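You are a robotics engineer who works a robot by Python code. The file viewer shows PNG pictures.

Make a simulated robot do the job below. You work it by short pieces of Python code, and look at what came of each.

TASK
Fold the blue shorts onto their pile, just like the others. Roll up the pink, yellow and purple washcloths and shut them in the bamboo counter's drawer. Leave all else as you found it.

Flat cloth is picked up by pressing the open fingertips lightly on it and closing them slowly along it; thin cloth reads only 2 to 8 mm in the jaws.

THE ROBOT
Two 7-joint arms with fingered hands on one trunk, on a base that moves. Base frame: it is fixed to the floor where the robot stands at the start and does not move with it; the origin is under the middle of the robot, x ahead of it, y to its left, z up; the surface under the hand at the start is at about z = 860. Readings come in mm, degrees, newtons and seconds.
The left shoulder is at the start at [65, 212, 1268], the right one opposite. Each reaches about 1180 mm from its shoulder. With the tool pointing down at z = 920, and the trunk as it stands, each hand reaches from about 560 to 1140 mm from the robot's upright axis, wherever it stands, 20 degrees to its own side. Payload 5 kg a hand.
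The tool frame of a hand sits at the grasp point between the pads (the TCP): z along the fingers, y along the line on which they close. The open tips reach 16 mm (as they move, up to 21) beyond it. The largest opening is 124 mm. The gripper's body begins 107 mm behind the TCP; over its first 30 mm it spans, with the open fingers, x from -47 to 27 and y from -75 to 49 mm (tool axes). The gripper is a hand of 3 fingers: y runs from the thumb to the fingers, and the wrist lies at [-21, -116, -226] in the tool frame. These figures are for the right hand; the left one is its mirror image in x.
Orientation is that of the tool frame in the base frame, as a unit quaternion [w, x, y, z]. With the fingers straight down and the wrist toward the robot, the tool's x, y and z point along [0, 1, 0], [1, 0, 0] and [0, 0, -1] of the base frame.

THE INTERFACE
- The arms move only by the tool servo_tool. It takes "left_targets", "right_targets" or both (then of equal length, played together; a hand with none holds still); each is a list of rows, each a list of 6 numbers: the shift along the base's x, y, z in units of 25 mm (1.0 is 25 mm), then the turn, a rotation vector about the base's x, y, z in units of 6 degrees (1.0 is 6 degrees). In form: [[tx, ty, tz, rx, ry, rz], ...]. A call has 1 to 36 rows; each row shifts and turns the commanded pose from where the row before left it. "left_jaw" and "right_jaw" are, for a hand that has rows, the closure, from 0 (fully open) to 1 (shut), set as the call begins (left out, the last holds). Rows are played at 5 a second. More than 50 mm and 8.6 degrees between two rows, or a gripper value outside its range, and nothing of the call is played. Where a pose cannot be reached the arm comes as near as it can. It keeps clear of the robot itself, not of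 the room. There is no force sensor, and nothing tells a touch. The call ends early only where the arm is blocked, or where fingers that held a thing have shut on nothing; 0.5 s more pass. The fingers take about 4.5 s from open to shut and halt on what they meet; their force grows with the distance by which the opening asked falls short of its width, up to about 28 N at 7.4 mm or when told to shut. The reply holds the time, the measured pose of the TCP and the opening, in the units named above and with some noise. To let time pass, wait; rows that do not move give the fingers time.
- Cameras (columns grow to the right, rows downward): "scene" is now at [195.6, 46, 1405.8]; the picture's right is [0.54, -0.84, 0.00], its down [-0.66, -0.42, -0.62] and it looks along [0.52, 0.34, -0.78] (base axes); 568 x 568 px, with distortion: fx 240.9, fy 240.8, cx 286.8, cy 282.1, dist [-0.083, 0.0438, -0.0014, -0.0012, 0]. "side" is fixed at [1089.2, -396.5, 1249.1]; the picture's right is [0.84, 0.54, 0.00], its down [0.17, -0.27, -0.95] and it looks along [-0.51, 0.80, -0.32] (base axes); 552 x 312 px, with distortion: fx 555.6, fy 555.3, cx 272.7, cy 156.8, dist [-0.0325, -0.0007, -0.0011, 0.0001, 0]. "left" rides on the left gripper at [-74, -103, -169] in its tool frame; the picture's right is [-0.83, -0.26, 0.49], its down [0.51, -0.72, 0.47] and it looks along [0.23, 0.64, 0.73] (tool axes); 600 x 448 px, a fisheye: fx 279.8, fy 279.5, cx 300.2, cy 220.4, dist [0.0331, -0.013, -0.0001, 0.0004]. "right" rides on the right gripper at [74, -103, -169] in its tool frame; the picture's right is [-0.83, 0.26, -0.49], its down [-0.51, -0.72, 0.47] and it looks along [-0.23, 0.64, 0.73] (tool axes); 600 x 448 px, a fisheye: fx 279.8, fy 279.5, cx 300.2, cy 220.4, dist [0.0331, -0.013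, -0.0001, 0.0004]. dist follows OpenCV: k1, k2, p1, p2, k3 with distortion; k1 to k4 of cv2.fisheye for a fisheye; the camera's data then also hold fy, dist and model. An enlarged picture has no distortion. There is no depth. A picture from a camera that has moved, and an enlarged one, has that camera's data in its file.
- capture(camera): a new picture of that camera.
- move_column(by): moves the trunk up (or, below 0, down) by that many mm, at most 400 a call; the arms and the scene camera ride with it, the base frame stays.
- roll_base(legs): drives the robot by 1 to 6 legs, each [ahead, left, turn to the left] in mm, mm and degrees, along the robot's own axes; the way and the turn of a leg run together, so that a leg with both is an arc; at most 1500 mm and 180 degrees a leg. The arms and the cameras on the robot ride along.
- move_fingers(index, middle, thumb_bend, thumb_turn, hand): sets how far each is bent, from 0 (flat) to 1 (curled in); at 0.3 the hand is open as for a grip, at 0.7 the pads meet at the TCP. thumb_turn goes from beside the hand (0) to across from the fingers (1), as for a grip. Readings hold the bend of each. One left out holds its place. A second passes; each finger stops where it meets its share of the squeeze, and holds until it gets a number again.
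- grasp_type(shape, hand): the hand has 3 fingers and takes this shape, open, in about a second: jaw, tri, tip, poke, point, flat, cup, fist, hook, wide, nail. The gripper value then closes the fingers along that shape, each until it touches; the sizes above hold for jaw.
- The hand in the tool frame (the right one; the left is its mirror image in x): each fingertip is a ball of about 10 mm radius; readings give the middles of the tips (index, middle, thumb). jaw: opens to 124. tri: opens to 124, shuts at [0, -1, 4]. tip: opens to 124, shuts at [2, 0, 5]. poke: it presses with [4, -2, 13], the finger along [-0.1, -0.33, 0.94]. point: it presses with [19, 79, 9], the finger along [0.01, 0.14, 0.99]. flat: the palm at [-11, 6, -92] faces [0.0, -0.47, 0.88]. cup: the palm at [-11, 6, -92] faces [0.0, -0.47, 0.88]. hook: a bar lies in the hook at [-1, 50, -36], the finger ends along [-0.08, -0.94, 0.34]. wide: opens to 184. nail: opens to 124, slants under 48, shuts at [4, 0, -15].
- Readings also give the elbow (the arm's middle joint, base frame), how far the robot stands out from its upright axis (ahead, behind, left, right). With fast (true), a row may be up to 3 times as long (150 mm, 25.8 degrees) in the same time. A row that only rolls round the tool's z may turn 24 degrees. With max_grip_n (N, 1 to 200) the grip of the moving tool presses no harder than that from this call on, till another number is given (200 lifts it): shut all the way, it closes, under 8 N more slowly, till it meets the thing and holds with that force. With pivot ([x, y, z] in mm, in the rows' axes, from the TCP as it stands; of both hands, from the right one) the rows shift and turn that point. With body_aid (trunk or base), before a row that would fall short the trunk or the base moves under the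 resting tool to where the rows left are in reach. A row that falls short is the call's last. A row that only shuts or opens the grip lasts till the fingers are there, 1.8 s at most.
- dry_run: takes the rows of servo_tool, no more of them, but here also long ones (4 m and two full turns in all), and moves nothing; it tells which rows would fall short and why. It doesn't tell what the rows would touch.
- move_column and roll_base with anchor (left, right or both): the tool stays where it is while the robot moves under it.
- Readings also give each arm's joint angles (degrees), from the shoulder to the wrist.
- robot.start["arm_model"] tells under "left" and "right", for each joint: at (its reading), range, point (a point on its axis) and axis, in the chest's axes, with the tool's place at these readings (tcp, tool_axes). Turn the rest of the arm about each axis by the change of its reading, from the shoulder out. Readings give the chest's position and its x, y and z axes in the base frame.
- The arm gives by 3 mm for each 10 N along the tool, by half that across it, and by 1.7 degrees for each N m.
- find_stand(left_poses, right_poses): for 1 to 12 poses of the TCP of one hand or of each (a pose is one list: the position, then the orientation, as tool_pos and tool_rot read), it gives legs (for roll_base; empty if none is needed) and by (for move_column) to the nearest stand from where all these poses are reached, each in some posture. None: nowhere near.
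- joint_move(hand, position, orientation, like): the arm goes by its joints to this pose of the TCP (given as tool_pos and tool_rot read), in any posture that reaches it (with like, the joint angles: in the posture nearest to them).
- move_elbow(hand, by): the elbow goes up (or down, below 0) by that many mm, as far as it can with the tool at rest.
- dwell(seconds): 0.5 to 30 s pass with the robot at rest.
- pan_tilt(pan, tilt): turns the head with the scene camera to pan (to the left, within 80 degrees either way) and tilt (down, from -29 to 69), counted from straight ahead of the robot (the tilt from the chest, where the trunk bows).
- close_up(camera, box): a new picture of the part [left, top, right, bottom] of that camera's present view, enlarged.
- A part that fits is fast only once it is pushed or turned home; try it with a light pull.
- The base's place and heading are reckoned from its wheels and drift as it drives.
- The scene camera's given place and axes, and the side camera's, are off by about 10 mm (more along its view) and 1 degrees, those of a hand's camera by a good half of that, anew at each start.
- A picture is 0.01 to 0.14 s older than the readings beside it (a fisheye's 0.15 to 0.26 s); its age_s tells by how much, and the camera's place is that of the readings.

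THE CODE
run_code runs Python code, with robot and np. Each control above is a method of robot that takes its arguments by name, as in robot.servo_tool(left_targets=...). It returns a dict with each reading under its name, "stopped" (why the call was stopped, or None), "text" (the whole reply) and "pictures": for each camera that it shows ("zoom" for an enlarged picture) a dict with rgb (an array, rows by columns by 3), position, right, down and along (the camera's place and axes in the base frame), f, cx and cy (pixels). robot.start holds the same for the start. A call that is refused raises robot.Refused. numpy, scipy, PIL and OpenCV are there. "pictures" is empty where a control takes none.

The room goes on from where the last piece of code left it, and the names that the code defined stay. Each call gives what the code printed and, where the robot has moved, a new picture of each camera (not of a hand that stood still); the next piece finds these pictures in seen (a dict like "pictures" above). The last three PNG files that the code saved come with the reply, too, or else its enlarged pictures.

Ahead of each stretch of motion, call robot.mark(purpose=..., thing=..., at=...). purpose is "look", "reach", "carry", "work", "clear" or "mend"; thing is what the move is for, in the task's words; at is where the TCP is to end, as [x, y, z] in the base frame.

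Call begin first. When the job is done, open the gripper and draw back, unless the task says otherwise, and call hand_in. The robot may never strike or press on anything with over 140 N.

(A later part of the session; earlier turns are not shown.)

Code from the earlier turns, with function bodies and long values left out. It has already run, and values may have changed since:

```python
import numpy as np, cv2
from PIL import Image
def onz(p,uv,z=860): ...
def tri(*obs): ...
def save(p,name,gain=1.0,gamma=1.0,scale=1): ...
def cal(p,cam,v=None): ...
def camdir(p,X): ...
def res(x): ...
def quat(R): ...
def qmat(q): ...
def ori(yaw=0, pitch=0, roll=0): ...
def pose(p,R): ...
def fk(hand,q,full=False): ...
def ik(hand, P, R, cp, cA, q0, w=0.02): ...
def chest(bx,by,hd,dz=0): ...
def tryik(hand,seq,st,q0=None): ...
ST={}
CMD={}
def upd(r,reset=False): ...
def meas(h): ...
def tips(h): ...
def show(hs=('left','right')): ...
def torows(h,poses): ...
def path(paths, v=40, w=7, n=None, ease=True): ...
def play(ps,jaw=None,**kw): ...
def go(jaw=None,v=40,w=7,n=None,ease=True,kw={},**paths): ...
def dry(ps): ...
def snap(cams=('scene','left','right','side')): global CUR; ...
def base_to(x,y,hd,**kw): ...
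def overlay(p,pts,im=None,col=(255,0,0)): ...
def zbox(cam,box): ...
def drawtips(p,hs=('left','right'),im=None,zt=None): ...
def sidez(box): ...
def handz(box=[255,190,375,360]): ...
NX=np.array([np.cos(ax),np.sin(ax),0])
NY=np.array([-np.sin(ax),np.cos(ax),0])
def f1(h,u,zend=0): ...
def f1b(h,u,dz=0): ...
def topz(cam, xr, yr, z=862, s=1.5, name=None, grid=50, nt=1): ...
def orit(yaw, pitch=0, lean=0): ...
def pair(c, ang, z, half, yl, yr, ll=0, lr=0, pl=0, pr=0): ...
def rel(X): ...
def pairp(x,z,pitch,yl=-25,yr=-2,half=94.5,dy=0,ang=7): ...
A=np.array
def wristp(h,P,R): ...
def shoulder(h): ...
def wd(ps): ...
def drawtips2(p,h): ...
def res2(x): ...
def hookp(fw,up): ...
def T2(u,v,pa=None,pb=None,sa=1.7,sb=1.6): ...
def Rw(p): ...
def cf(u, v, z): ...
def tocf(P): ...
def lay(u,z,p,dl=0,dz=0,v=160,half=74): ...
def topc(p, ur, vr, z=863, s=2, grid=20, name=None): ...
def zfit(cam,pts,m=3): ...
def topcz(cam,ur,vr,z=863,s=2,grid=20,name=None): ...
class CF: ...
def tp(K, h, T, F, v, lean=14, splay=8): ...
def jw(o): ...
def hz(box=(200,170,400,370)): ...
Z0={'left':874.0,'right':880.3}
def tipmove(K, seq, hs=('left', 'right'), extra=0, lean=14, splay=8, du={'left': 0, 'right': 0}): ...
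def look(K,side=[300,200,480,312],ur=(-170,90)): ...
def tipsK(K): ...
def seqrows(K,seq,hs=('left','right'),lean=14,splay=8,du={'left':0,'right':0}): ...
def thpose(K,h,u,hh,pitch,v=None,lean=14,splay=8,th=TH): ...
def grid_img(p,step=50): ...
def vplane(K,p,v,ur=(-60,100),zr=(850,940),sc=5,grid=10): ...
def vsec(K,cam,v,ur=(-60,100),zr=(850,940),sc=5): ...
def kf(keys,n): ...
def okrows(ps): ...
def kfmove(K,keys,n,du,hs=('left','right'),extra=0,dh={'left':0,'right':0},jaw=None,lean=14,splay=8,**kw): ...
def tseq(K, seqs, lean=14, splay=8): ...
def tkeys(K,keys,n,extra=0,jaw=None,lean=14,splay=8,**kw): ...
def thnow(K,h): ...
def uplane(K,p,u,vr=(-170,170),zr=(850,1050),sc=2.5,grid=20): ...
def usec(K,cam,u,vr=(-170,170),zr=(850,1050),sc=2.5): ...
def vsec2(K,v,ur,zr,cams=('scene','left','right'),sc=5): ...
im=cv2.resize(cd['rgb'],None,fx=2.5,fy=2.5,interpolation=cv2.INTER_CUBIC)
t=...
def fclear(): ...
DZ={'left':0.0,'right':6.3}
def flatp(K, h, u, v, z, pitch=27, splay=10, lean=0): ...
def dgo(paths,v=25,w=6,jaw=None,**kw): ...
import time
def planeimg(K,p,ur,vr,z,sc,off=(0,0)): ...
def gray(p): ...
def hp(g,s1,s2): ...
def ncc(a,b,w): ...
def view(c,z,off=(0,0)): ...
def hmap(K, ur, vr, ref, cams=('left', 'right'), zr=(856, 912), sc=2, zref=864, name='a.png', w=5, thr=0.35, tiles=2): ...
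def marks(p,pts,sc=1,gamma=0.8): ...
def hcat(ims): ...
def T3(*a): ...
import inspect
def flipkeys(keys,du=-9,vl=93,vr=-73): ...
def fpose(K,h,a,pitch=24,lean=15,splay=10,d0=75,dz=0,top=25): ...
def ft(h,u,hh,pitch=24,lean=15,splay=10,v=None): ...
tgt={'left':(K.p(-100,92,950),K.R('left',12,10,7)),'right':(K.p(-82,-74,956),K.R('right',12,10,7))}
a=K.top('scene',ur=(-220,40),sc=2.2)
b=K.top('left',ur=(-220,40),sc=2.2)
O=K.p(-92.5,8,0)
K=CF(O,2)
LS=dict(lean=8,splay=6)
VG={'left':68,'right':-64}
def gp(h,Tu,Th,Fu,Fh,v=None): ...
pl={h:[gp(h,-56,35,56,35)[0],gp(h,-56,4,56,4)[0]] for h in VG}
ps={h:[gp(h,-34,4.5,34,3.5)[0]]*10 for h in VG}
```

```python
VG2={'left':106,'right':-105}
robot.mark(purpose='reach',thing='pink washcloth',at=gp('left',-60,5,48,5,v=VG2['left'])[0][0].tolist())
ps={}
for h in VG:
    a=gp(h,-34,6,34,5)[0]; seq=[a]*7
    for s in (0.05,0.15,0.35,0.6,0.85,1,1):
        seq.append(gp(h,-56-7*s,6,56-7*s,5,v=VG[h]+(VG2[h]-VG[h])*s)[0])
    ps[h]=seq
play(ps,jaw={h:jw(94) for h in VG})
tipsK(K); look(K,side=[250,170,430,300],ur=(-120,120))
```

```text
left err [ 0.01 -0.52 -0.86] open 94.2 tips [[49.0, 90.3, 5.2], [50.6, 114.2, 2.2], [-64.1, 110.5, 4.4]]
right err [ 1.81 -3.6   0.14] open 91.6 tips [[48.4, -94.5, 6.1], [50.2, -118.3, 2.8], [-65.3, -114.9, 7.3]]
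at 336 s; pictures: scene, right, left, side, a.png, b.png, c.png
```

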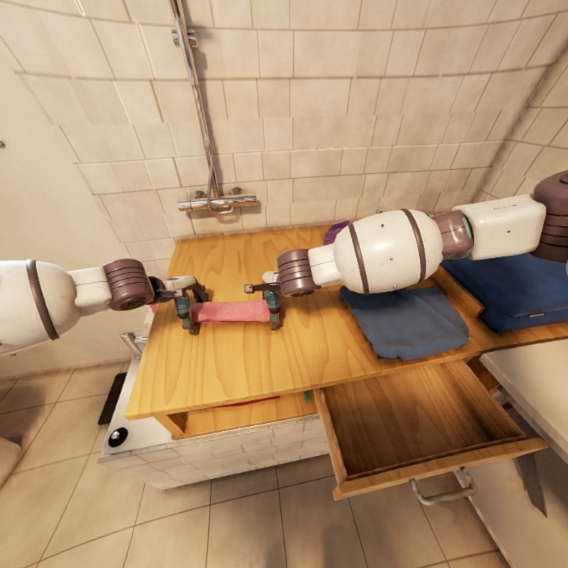

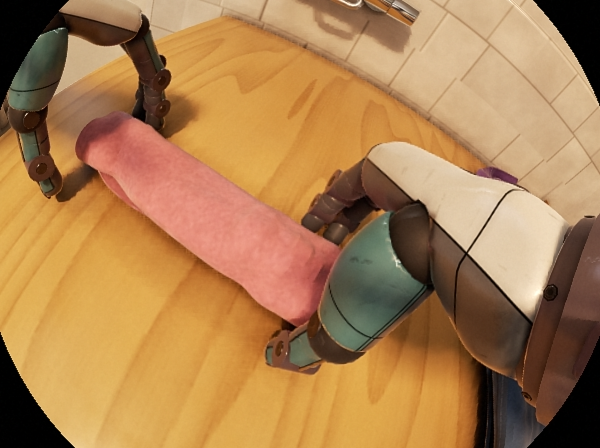

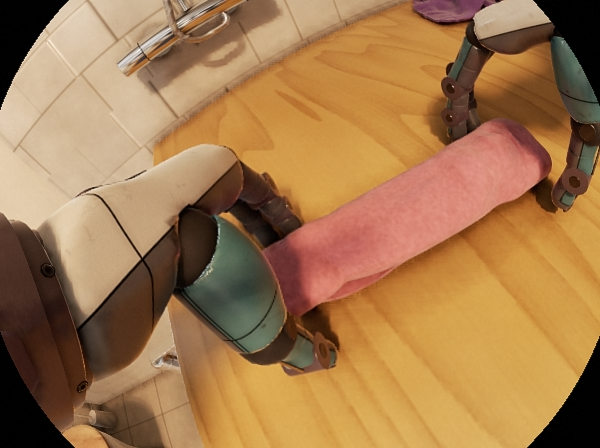

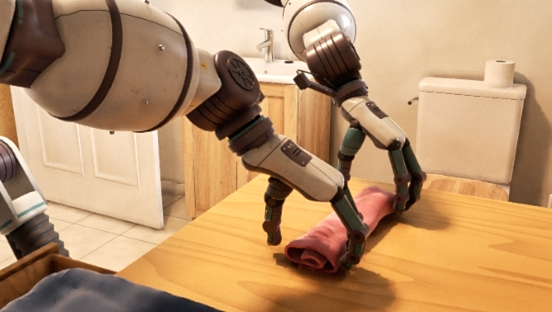

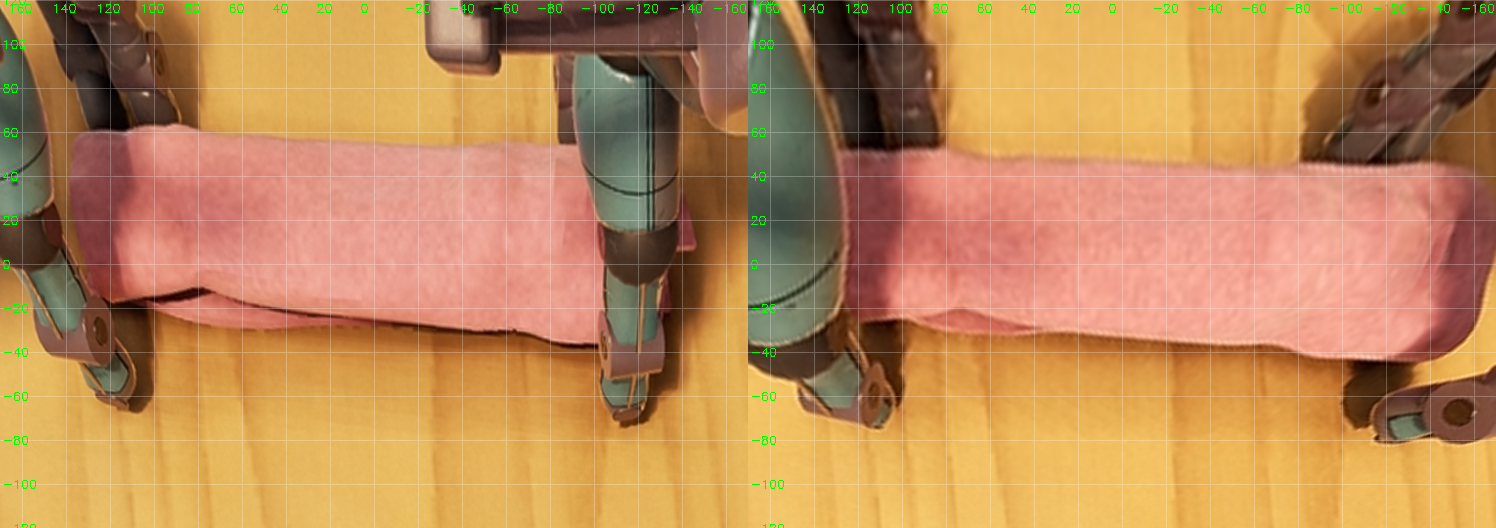

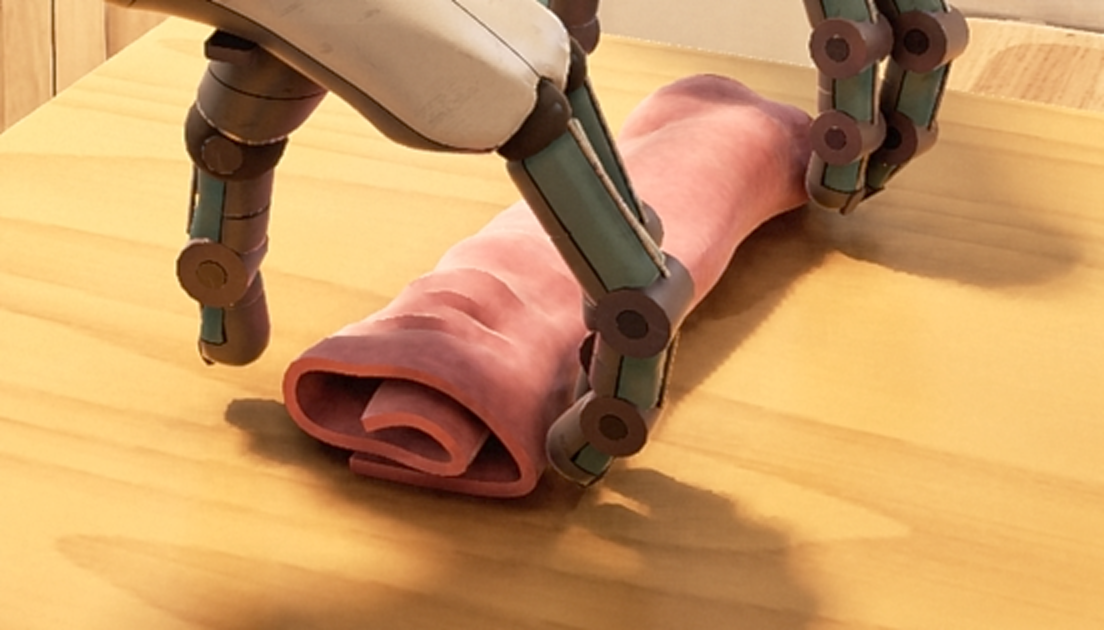

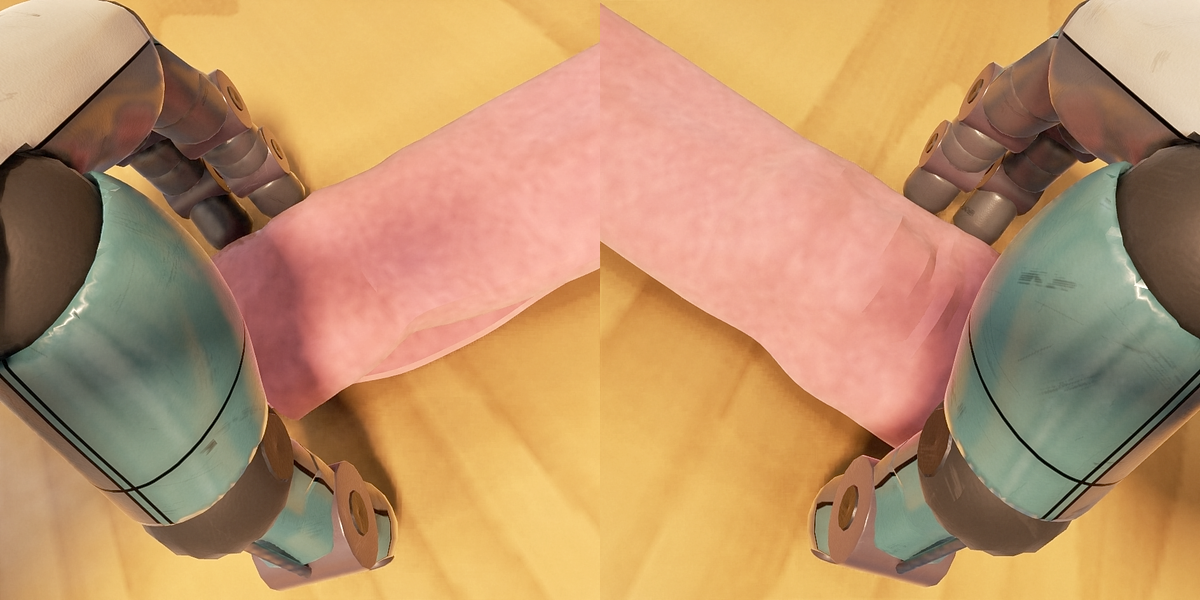

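```python
VG={'left':103,'right':-98}
robot.mark(purpose='work',thing='pink washcloth',at=CMD['left'][0].tolist())
ps={}
for h,uc in (('left',0),('right',-6)):
    P0,R0=CMD[h]; P1,R1=gp(h,uc-30,5.5,uc+30,4)[0]
    ps[h]=path({h:[(P1,R1)]},n=4,ease=False)[h]+[(P1,R1)]*8
play(ps,jaw={h:jw(34) for h in VG})
tipsK(K); look(K,side=[250,170,430,300],ur=(-120,120))
```

```text
left err [-0.06 -0.67 -0.7 ] open 22.0 tips [[17.0, 90.7, 5.0], [20.4, 115.3, 1.2], [-20.6, 105.1, 5.0]]
right err [ 2.39 -4.03  0.7 ] open 23.6 tips [[12.7, -92.0, 6.9], [14.9, -116.2, 2.9], [-26.4, -103.9, 7.3]]
at 339 s; pictures: scene, right, left, side, a.png, b.png, c.png
```

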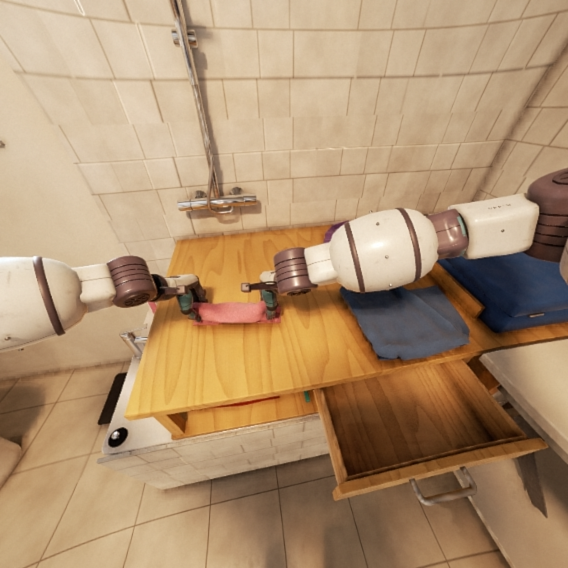

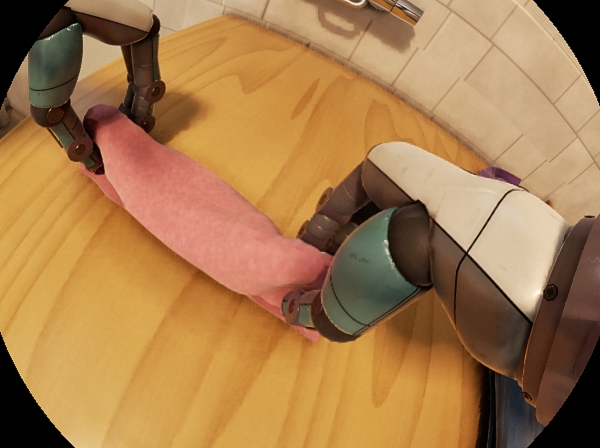

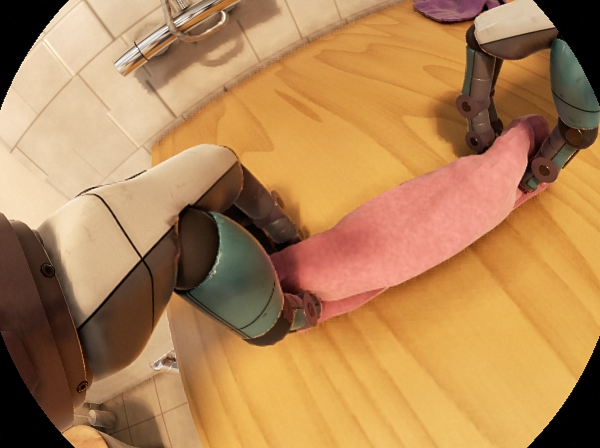

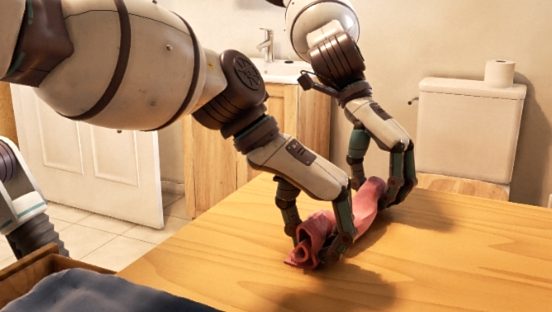

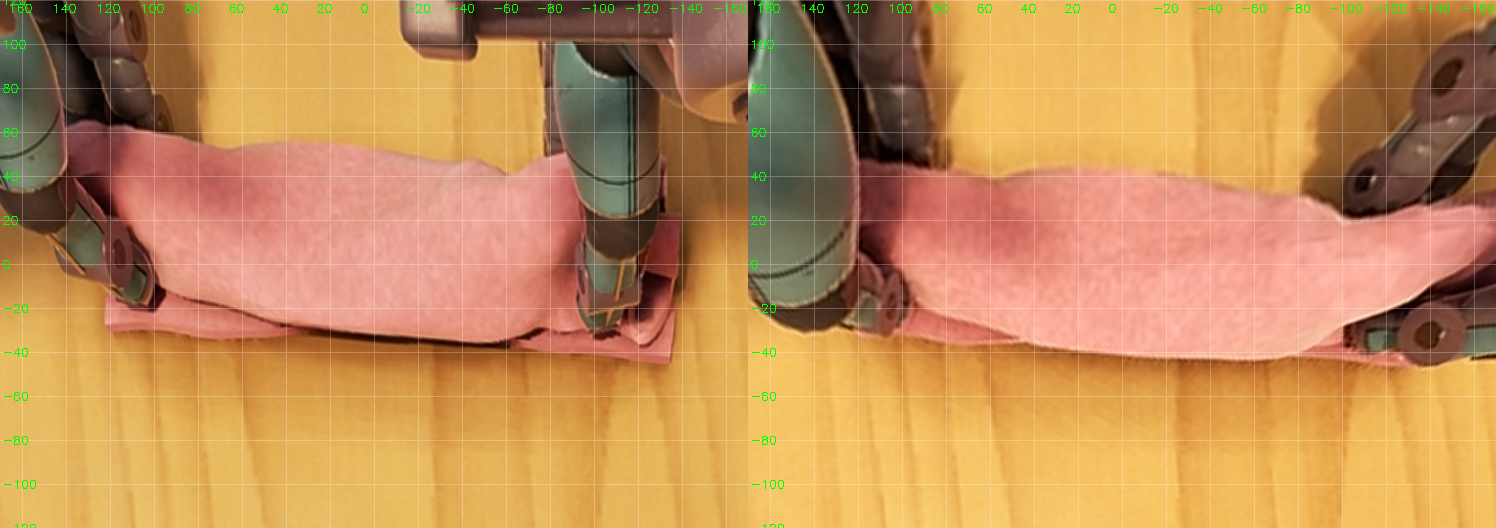

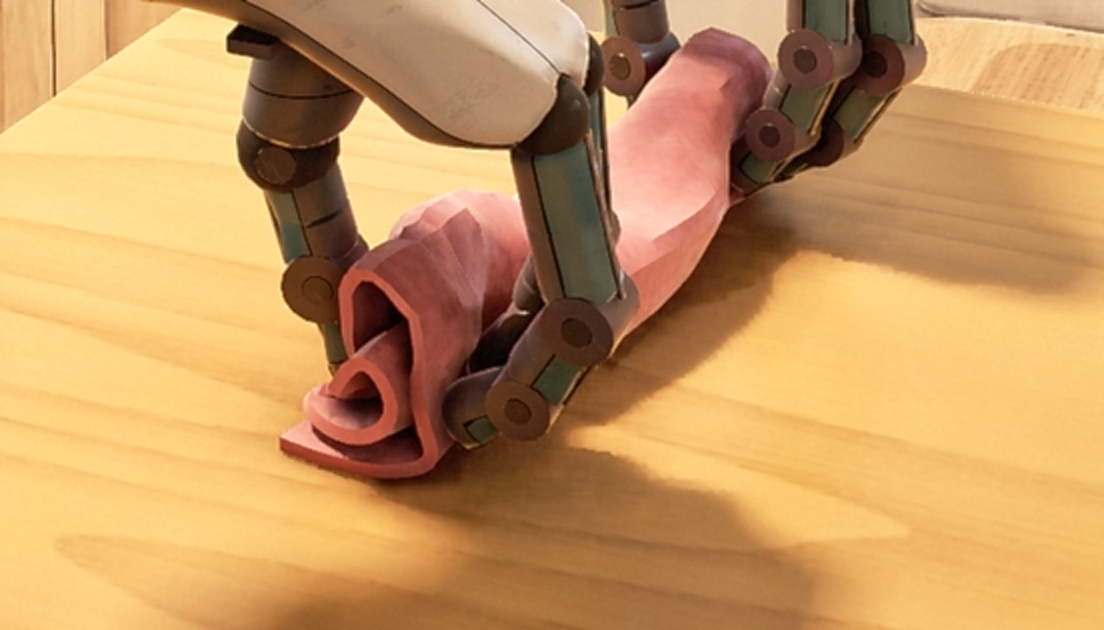

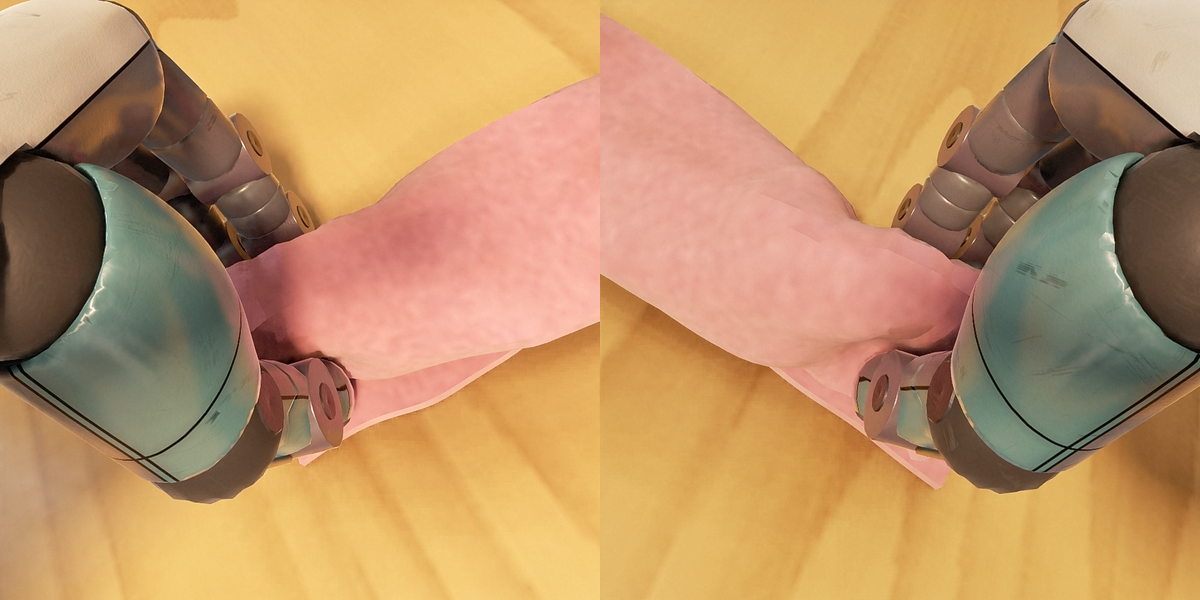

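```python
print(NX,NY,ST['stands out'],ST['robot x, y, heading'])
D=CF(A([377.5,-125,0]),6.4)   # drawer frame: origin mid of front inner wall
def both(F,u,v,z,pitch,half=100.5,LSx=None):
    o={}
    for h,s in(('left',1),('right',-1)):
        o[h]=(F.p(u,v+s*half,z+DZ[h]),F.R(h,pitch,**(LSx or LS)))
    return o
print({h:K.inv(CMD[h][0]) for h in CMD})
wp=[both(K,-3,2.5,925,0),both(CF(A([690,230,0]),3),0,0,985,3),both(CF(A([620,20,0]),5),0,0,990,8),both(D,135,0,950,12),both(D,105,0,860,14),both(D,120,0,790,20),both(D,140,0,756,22)]
pl={h:[w[h] for w in wp] for h in VG}
ps=path(pl,v=32,w=6); print(len(ps['left']))
d=robot.dry_run(**{h+'_targets':torows(h,ps[h]) for h in ps}); print(d['text']); print({k:v for k,v in d.items() if k not in('text','pictures')})
C=snap(); save(zbox('scene',[290,330,568,540]),'a.png',gamma=0.7)
```

```text
[0.99 0.13 0.  ] [-0.13  0.99  0.  ] [800.0, 260.0, 660.0, 580.0] [58.7, 182.7, 7.5]
{'left': array([  0.6, 103.5, 882.9]), 'right': array([ -7.9, -98.5, 889.2])}
26
every row is in reach
left fingertips at the last pose, as now bent (base frame): [[523.0, -20.0, 759.0], [525.0, 4.0, 756.0], [487.0, -11.0, 744.0]]
right fingertips at the last pose, as now bent (base frame): [[546.0, -199.0, 767.0], [552.0, -224.0, 765.0], [511.0, -217.0, 751.0]]
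{'stopped': None, 'every row is in reach': '', 'left fingertips at the last pose, as now bent (base frame)': [[523.0, -20.0, 759.0], [525.0, 4.0, 756.0], [487.0, -11.0, 744.0]], 'right fingertips at the last pose, as now bent (base frame)': [[546.0, -199.0, 767.0], [552.0, -224.0, 765.0], [511.0, -217.0, 751.0]]}
at 339 s; pictures: scene, side, a.png
```

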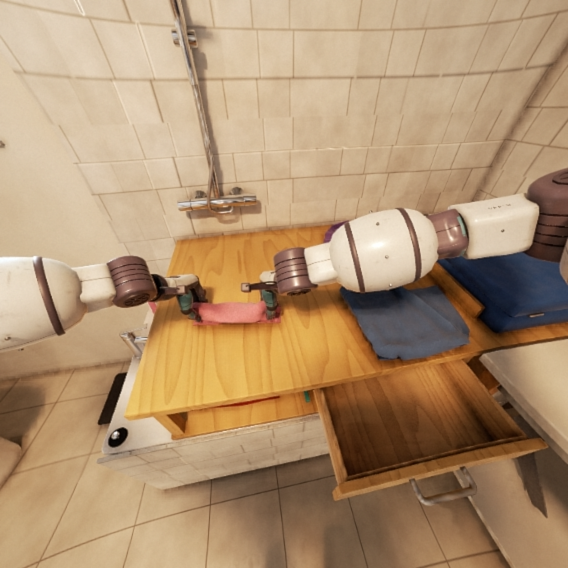

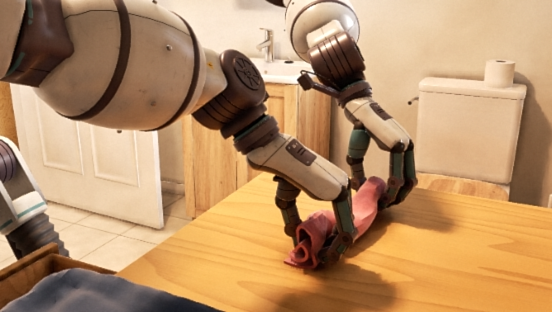

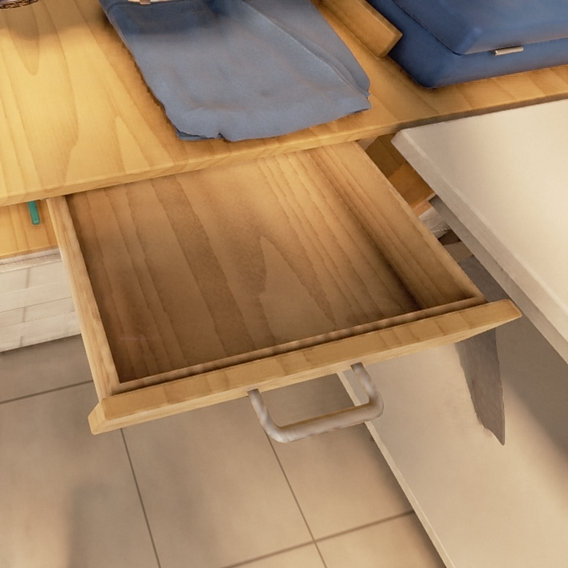

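```python
pz=zbox('scene',[290,330,568,540])
for uv in ((119,382),(470,298),(66,196),(357,143)): print(np.round(D.inv(onz(pz,uv,825))))
for uv in ((0,192),(200,161),(390,124)): print('edge',np.round(D.inv(onz(pz,uv,860))))
wp=[both(K,-3,2.5,925,0),both(CF(A([690,230,0]),3),0,0,985,3),both(CF(A([620,20,0]),5),0,0,992,8),both(D,150,0,975,11),both(D,110,0,915,13)]
pl={h:[CMD[h]]+[w[h] for w in wp] for h in VG}
robot.mark(purpose='carry',thing='pink washcloth',at=both(D,140,0,756,22)['left'][0].tolist())
ps=path({h:pl[h][1:] for h in pl},v=26,w=6); ps={h:[CMD[h]]*2+ps[h] for h in ps}
d=robot.dry_run(**{h+'_targets':torows(h,ps[h]) for h in ps}); assert 'every row' in d['text'],d['text']
play(ps,jaw={h:jw(26) for h in VG})
show(); fclear()
C=snap(); save(hz((150,100,450,400)),'c.png',gamma=0.8)
```

```text
[[  1. 201. 825.]]
[[   3. -189.  825.]]
[[182. 201. 825.]]
[[ 182. -203.  825.]]
edge [[186. 283. 860.]]
edge [[180.  34. 860.]]
edge [[ 184. -233.  860.]]
t 345.1 stopped None base [58.7, 182.7, 7.5] chest [106.3, 188.7, 1274.6]
left [475.5 -13.2 914.1] err [-0.11 -0.34 -0.9 ] rot err [-0.15  0.11 -0.  ] open 25.5 bend [0.62, 0.62, 0.62, 1.0] 
   tips [[-8.6, 22.2, 5.0], [15.0, 23.4, 4.9], [0.4, -24.1, 4.3]] world [[498.1, -22.2, 915.5], [499.7, 1.3, 913.2], [453.1, -13.4, 904.2]] 
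   q [96.1, -2.0, -105.0, 130.0, 19.2, -114.2, 117.2] elbow [549.1, 407.0, 1104.0]
right [ 500.3 -215.6  921.6] err [ 2.28 -2.99  0.3 ] rot err [-0.37 -0.1   0.08] open 23.6 bend [0.62, 0.62, 0.63, 1.0] 
   tips [[8.5, 22.3, 5.1], [-15.8, 21.6, 5.6], [-0.1, -23.4, 4.0]] world [[520.4, -201.8, 922.9], [525.8, -225.3, 919.7], [479.0, -220.1, 912.2]] 
   q [123.2, 127.1, -121.6, 141.2, 57.4, -28.3, 20.0] elbow [-55.0, -449.0, 1209.1]
left elbow [ 549.  407. 1104.] bulge [ 396.  168. 1103.] low 1018 wrist [ 310.   33. 1102.] q [96.1, -2.0, -105.0, 130.0, 19.2, -114.2, 117.2]
right elbow [ -55. -449. 1209.] bulge [ 203. -351. 1146.] low 1058 wrist [ 349. -296. 1110.] q [123.2, 127.1, -121.6, 141.2, 57.4, -28.3, 20.0]
at 345 s; pictures: scene, right, left, side, c.png
```

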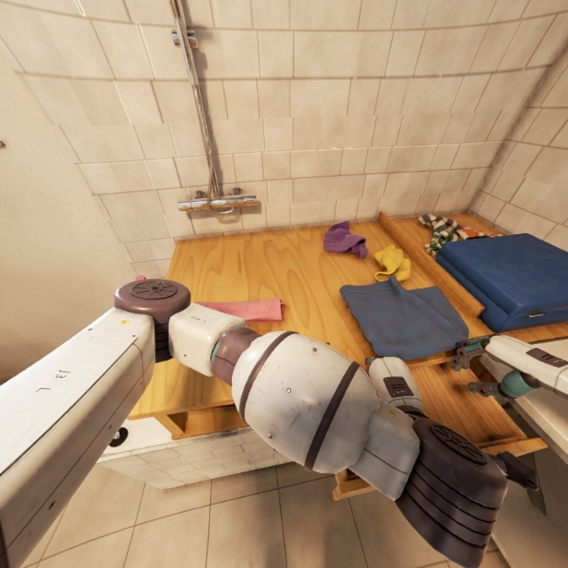

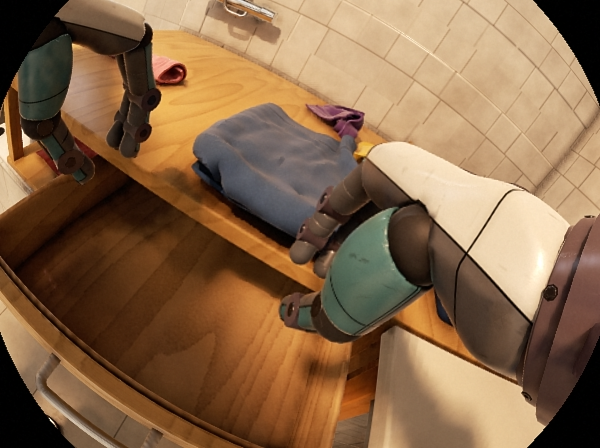

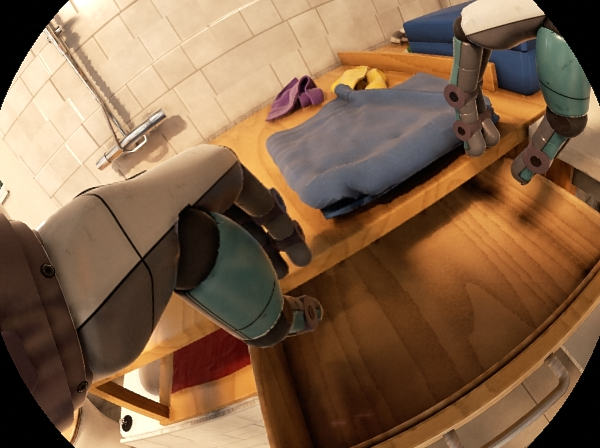

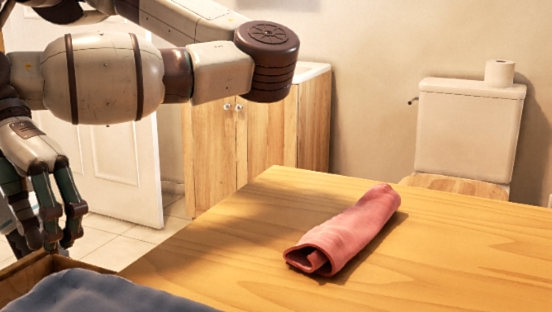

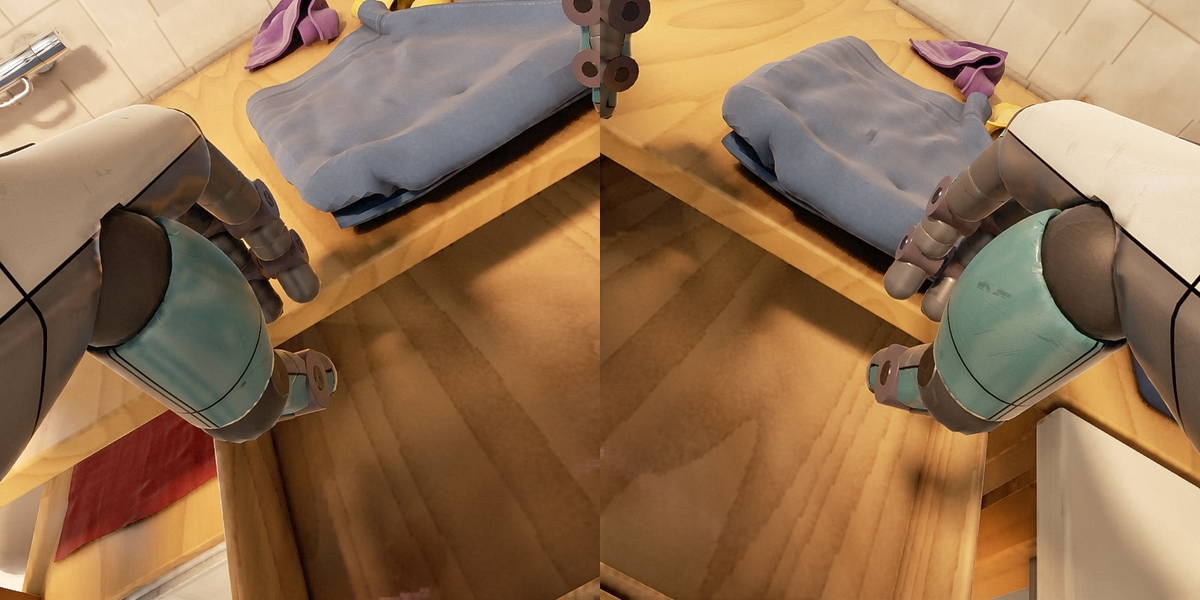

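```python
C=snap(); a=K.top('scene',ur=(-120,120),sc=2.2); Image.fromarray(a).save('a.png')
save(zbox('side',[250,170,430,300]),'b.png',scale=2,gamma=0.8)
print(ST['stands out'])
```

```text
[610.0, 280.0, 280.0, 700.0]
at 345 s; pictures: a.png, b.png
```

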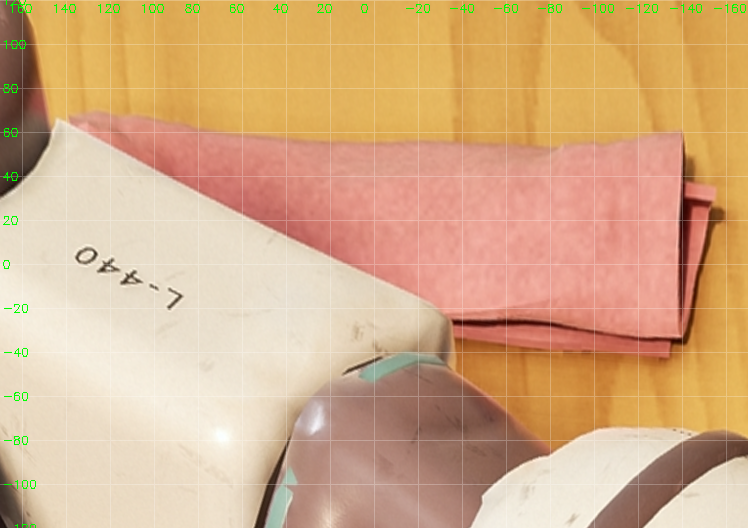

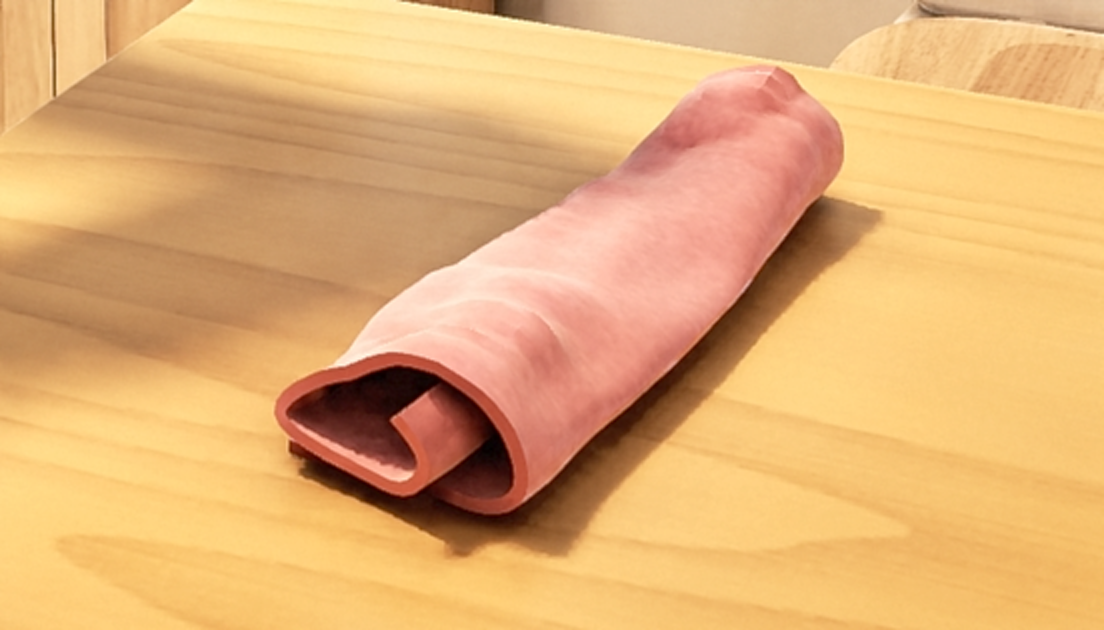

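```python
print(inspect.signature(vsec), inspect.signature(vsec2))
im=vsec(K,-140,(-60,60),(850,915))
print(type(im), getattr(im,'shape',None))
Image.fromarray(np.asarray(im)).save('a.png')
import time
t=time.time(); x=np.random.rand(64,20,20,2)
for i in range(200): y=np.sqrt((x*x).sum(-1))
print((time.time()-t)/200)
```

```text
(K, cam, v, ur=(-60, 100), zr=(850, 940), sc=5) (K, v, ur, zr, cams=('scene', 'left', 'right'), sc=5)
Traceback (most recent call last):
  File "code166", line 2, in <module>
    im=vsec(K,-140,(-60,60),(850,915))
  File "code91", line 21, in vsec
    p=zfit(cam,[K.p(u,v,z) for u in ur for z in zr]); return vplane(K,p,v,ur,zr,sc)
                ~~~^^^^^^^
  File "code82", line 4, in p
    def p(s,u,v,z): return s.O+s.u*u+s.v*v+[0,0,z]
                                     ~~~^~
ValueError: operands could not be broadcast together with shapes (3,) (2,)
at 345 s; pictures: none, as the robot has not moved
```

```python
im=vsec(K,'side',-140,(-70,70),(850,915),sc=8)
Image.fromarray(np.asarray(im)).save('a.png')
import time
t=time.time(); x=np.random.rand(64,20,20,2)
for i in range(200): y=np.sqrt((x*x).sum(-1))
print((time.time()-t)/200)
```

```text
0.0003887760639190674
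at 345 s; pictures: a.png
```

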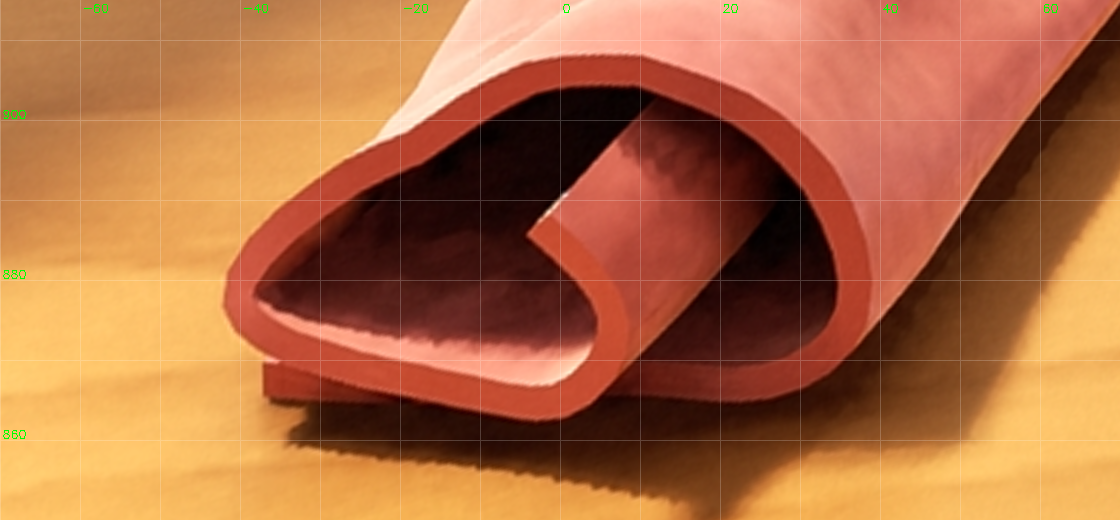

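```python
VG={'left':82,'right':-88}
wp=[both(D,150,0,975,11),both(CF(A([630,20,0]),5),0,0,992,8),both(CF(A([720,230,0]),3),0,0,985,3,half=92)]
pl={h:[w[h] for w in wp]+[gp(h,-60,75,55,75)[0]] for h in VG}
robot.mark(purpose='mend',thing='pink washcloth',at=pl['left'][-1][0].tolist())
dgo(pl,v=34,w=6,jaw={h:jw(94) for h in VG})
fclear()
C=snap(); Image.fromarray(np.hstack([K.top(c,ur=(-90,110),sc=1.6) for c in('scene','left','right')])).save('a.png')
save(zbox('side',[250,170,430,300]),'b.png',scale=2,gamma=0.8)
```

```text
left elbow [ 353.  803. 1212.] bulge [ 538.  590. 1186.] low 1101 wrist [ 642.  470. 1171.] q [104.4, 54.1, -89.6, 114.6, 53.3, -56.8, 61.8]
right elbow [ 571. -248. 1307.] bulge [ 623.   19. 1225.] low 1133 wrist [ 652.  169. 1180.] q [122.4, 39.7, -110.6, 117.0, 48.5, -62.3, 94.0]
at 349 s; pictures: scene, right, left, side, a.png, b.png
```

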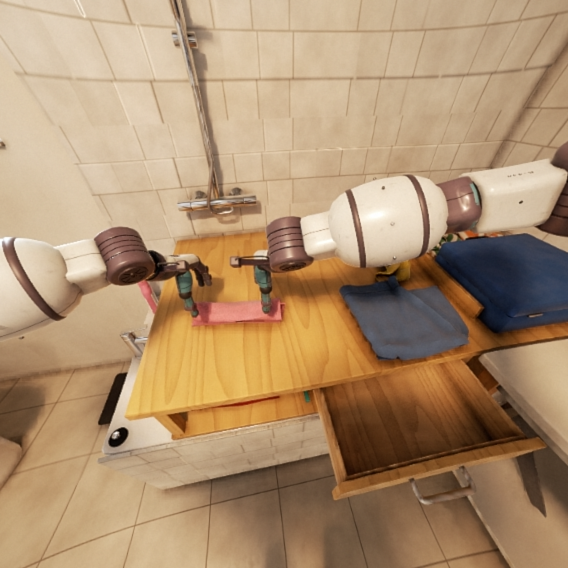

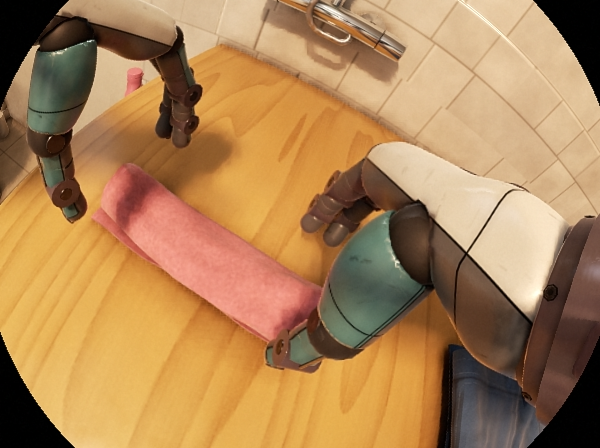

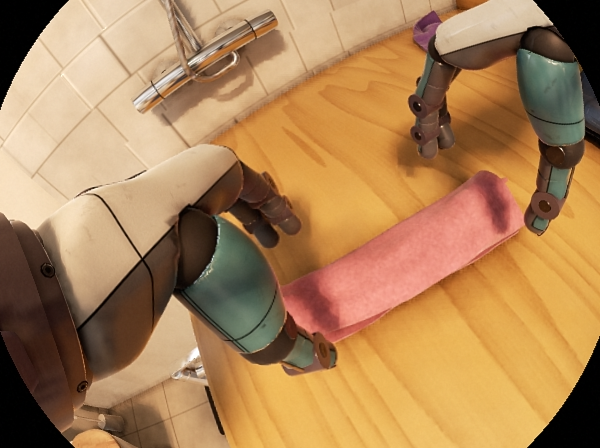

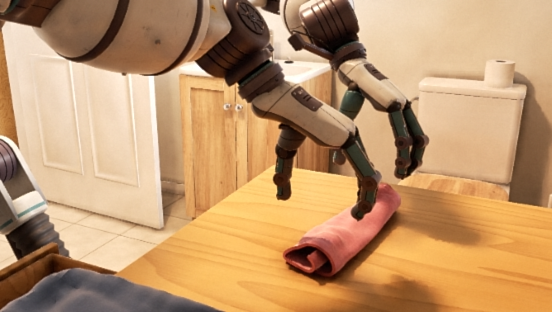

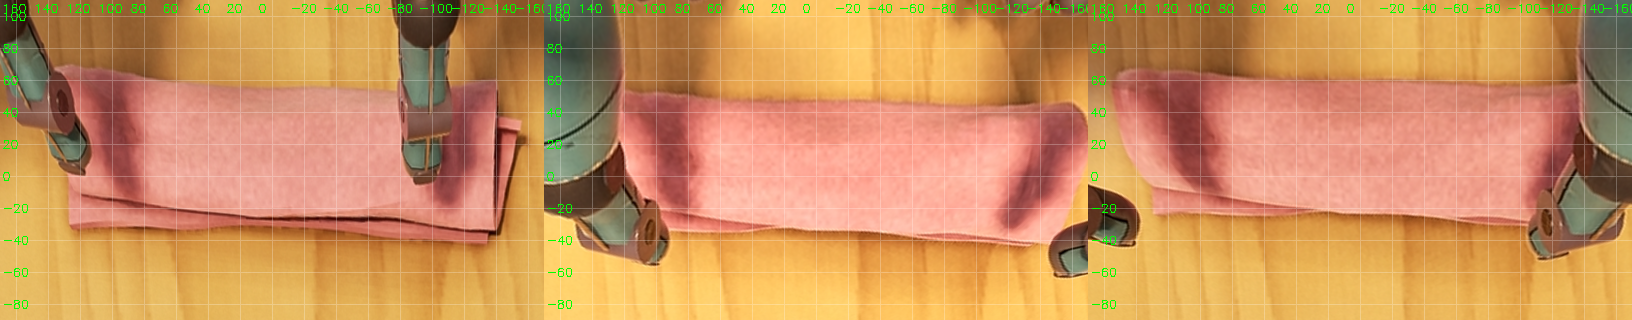

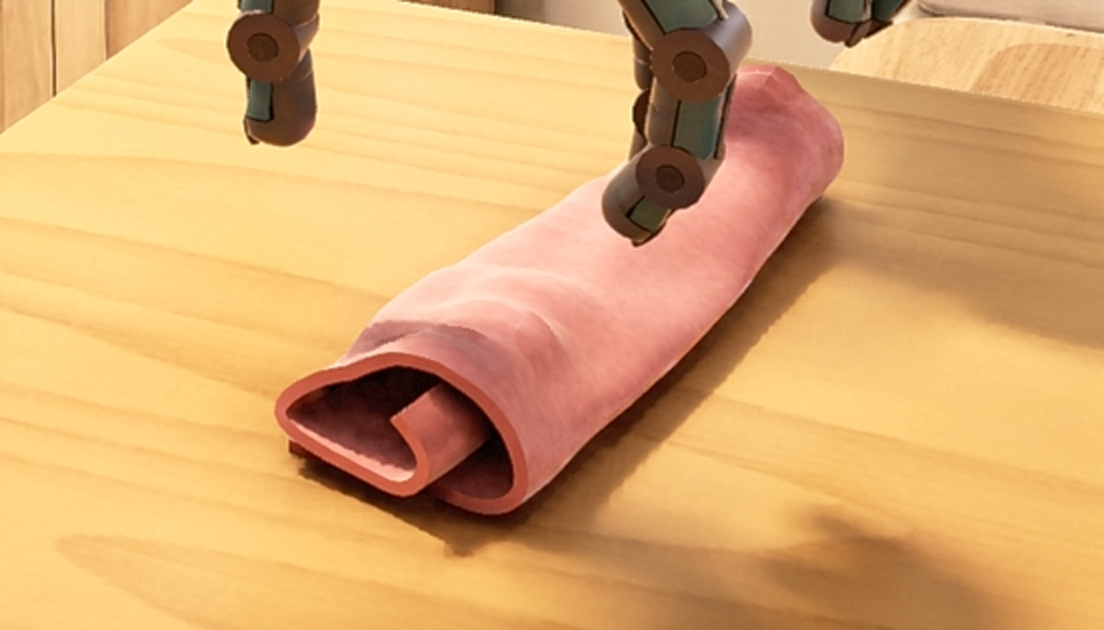

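```python
def fg(h,Fu,Fh,span=115,dT=0,v=None): return gp(h,Fu-span,Fh+dT,Fu,Fh,v)[0]
robot.mark(purpose='work',thing='pink washcloth',at=fg('left',-45,17)[0].tolist())
pl={h:[fg(h,57,30),fg(h,55,4)] for h in VG}; p1=path(pl,v=22,w=6)
sv=dict(CMD); CMD.update({h:p1[h][-1] for h in VG})
p2=path({h:[fg(h,38,4),fg(h,21,13),fg(h,0,20)] for h in VG},v=7,w=6); CMD.update(sv)
play({h:p1[h]+p2[h] for h in VG})
tipsK(K); look(K,side=[230,170,410,300],ur=(-140,100))
```

```text
left err [-0.32 -0.17 -1.17] open 93.5 tips [[-2.0, 67.4, 20.3], [0.2, 90.7, 16.5], [-115.8, 88.4, 18.8]]
right err [ 3.01 -3.33  0.03] open 97.3 tips [[-0.4, -76.4, 20.5], [1.1, -101.4, 17.5], [-114.3, -96.9, 19.4]]
at 353 s; pictures: scene, right, left, side, a.png, b.png, c.png
```

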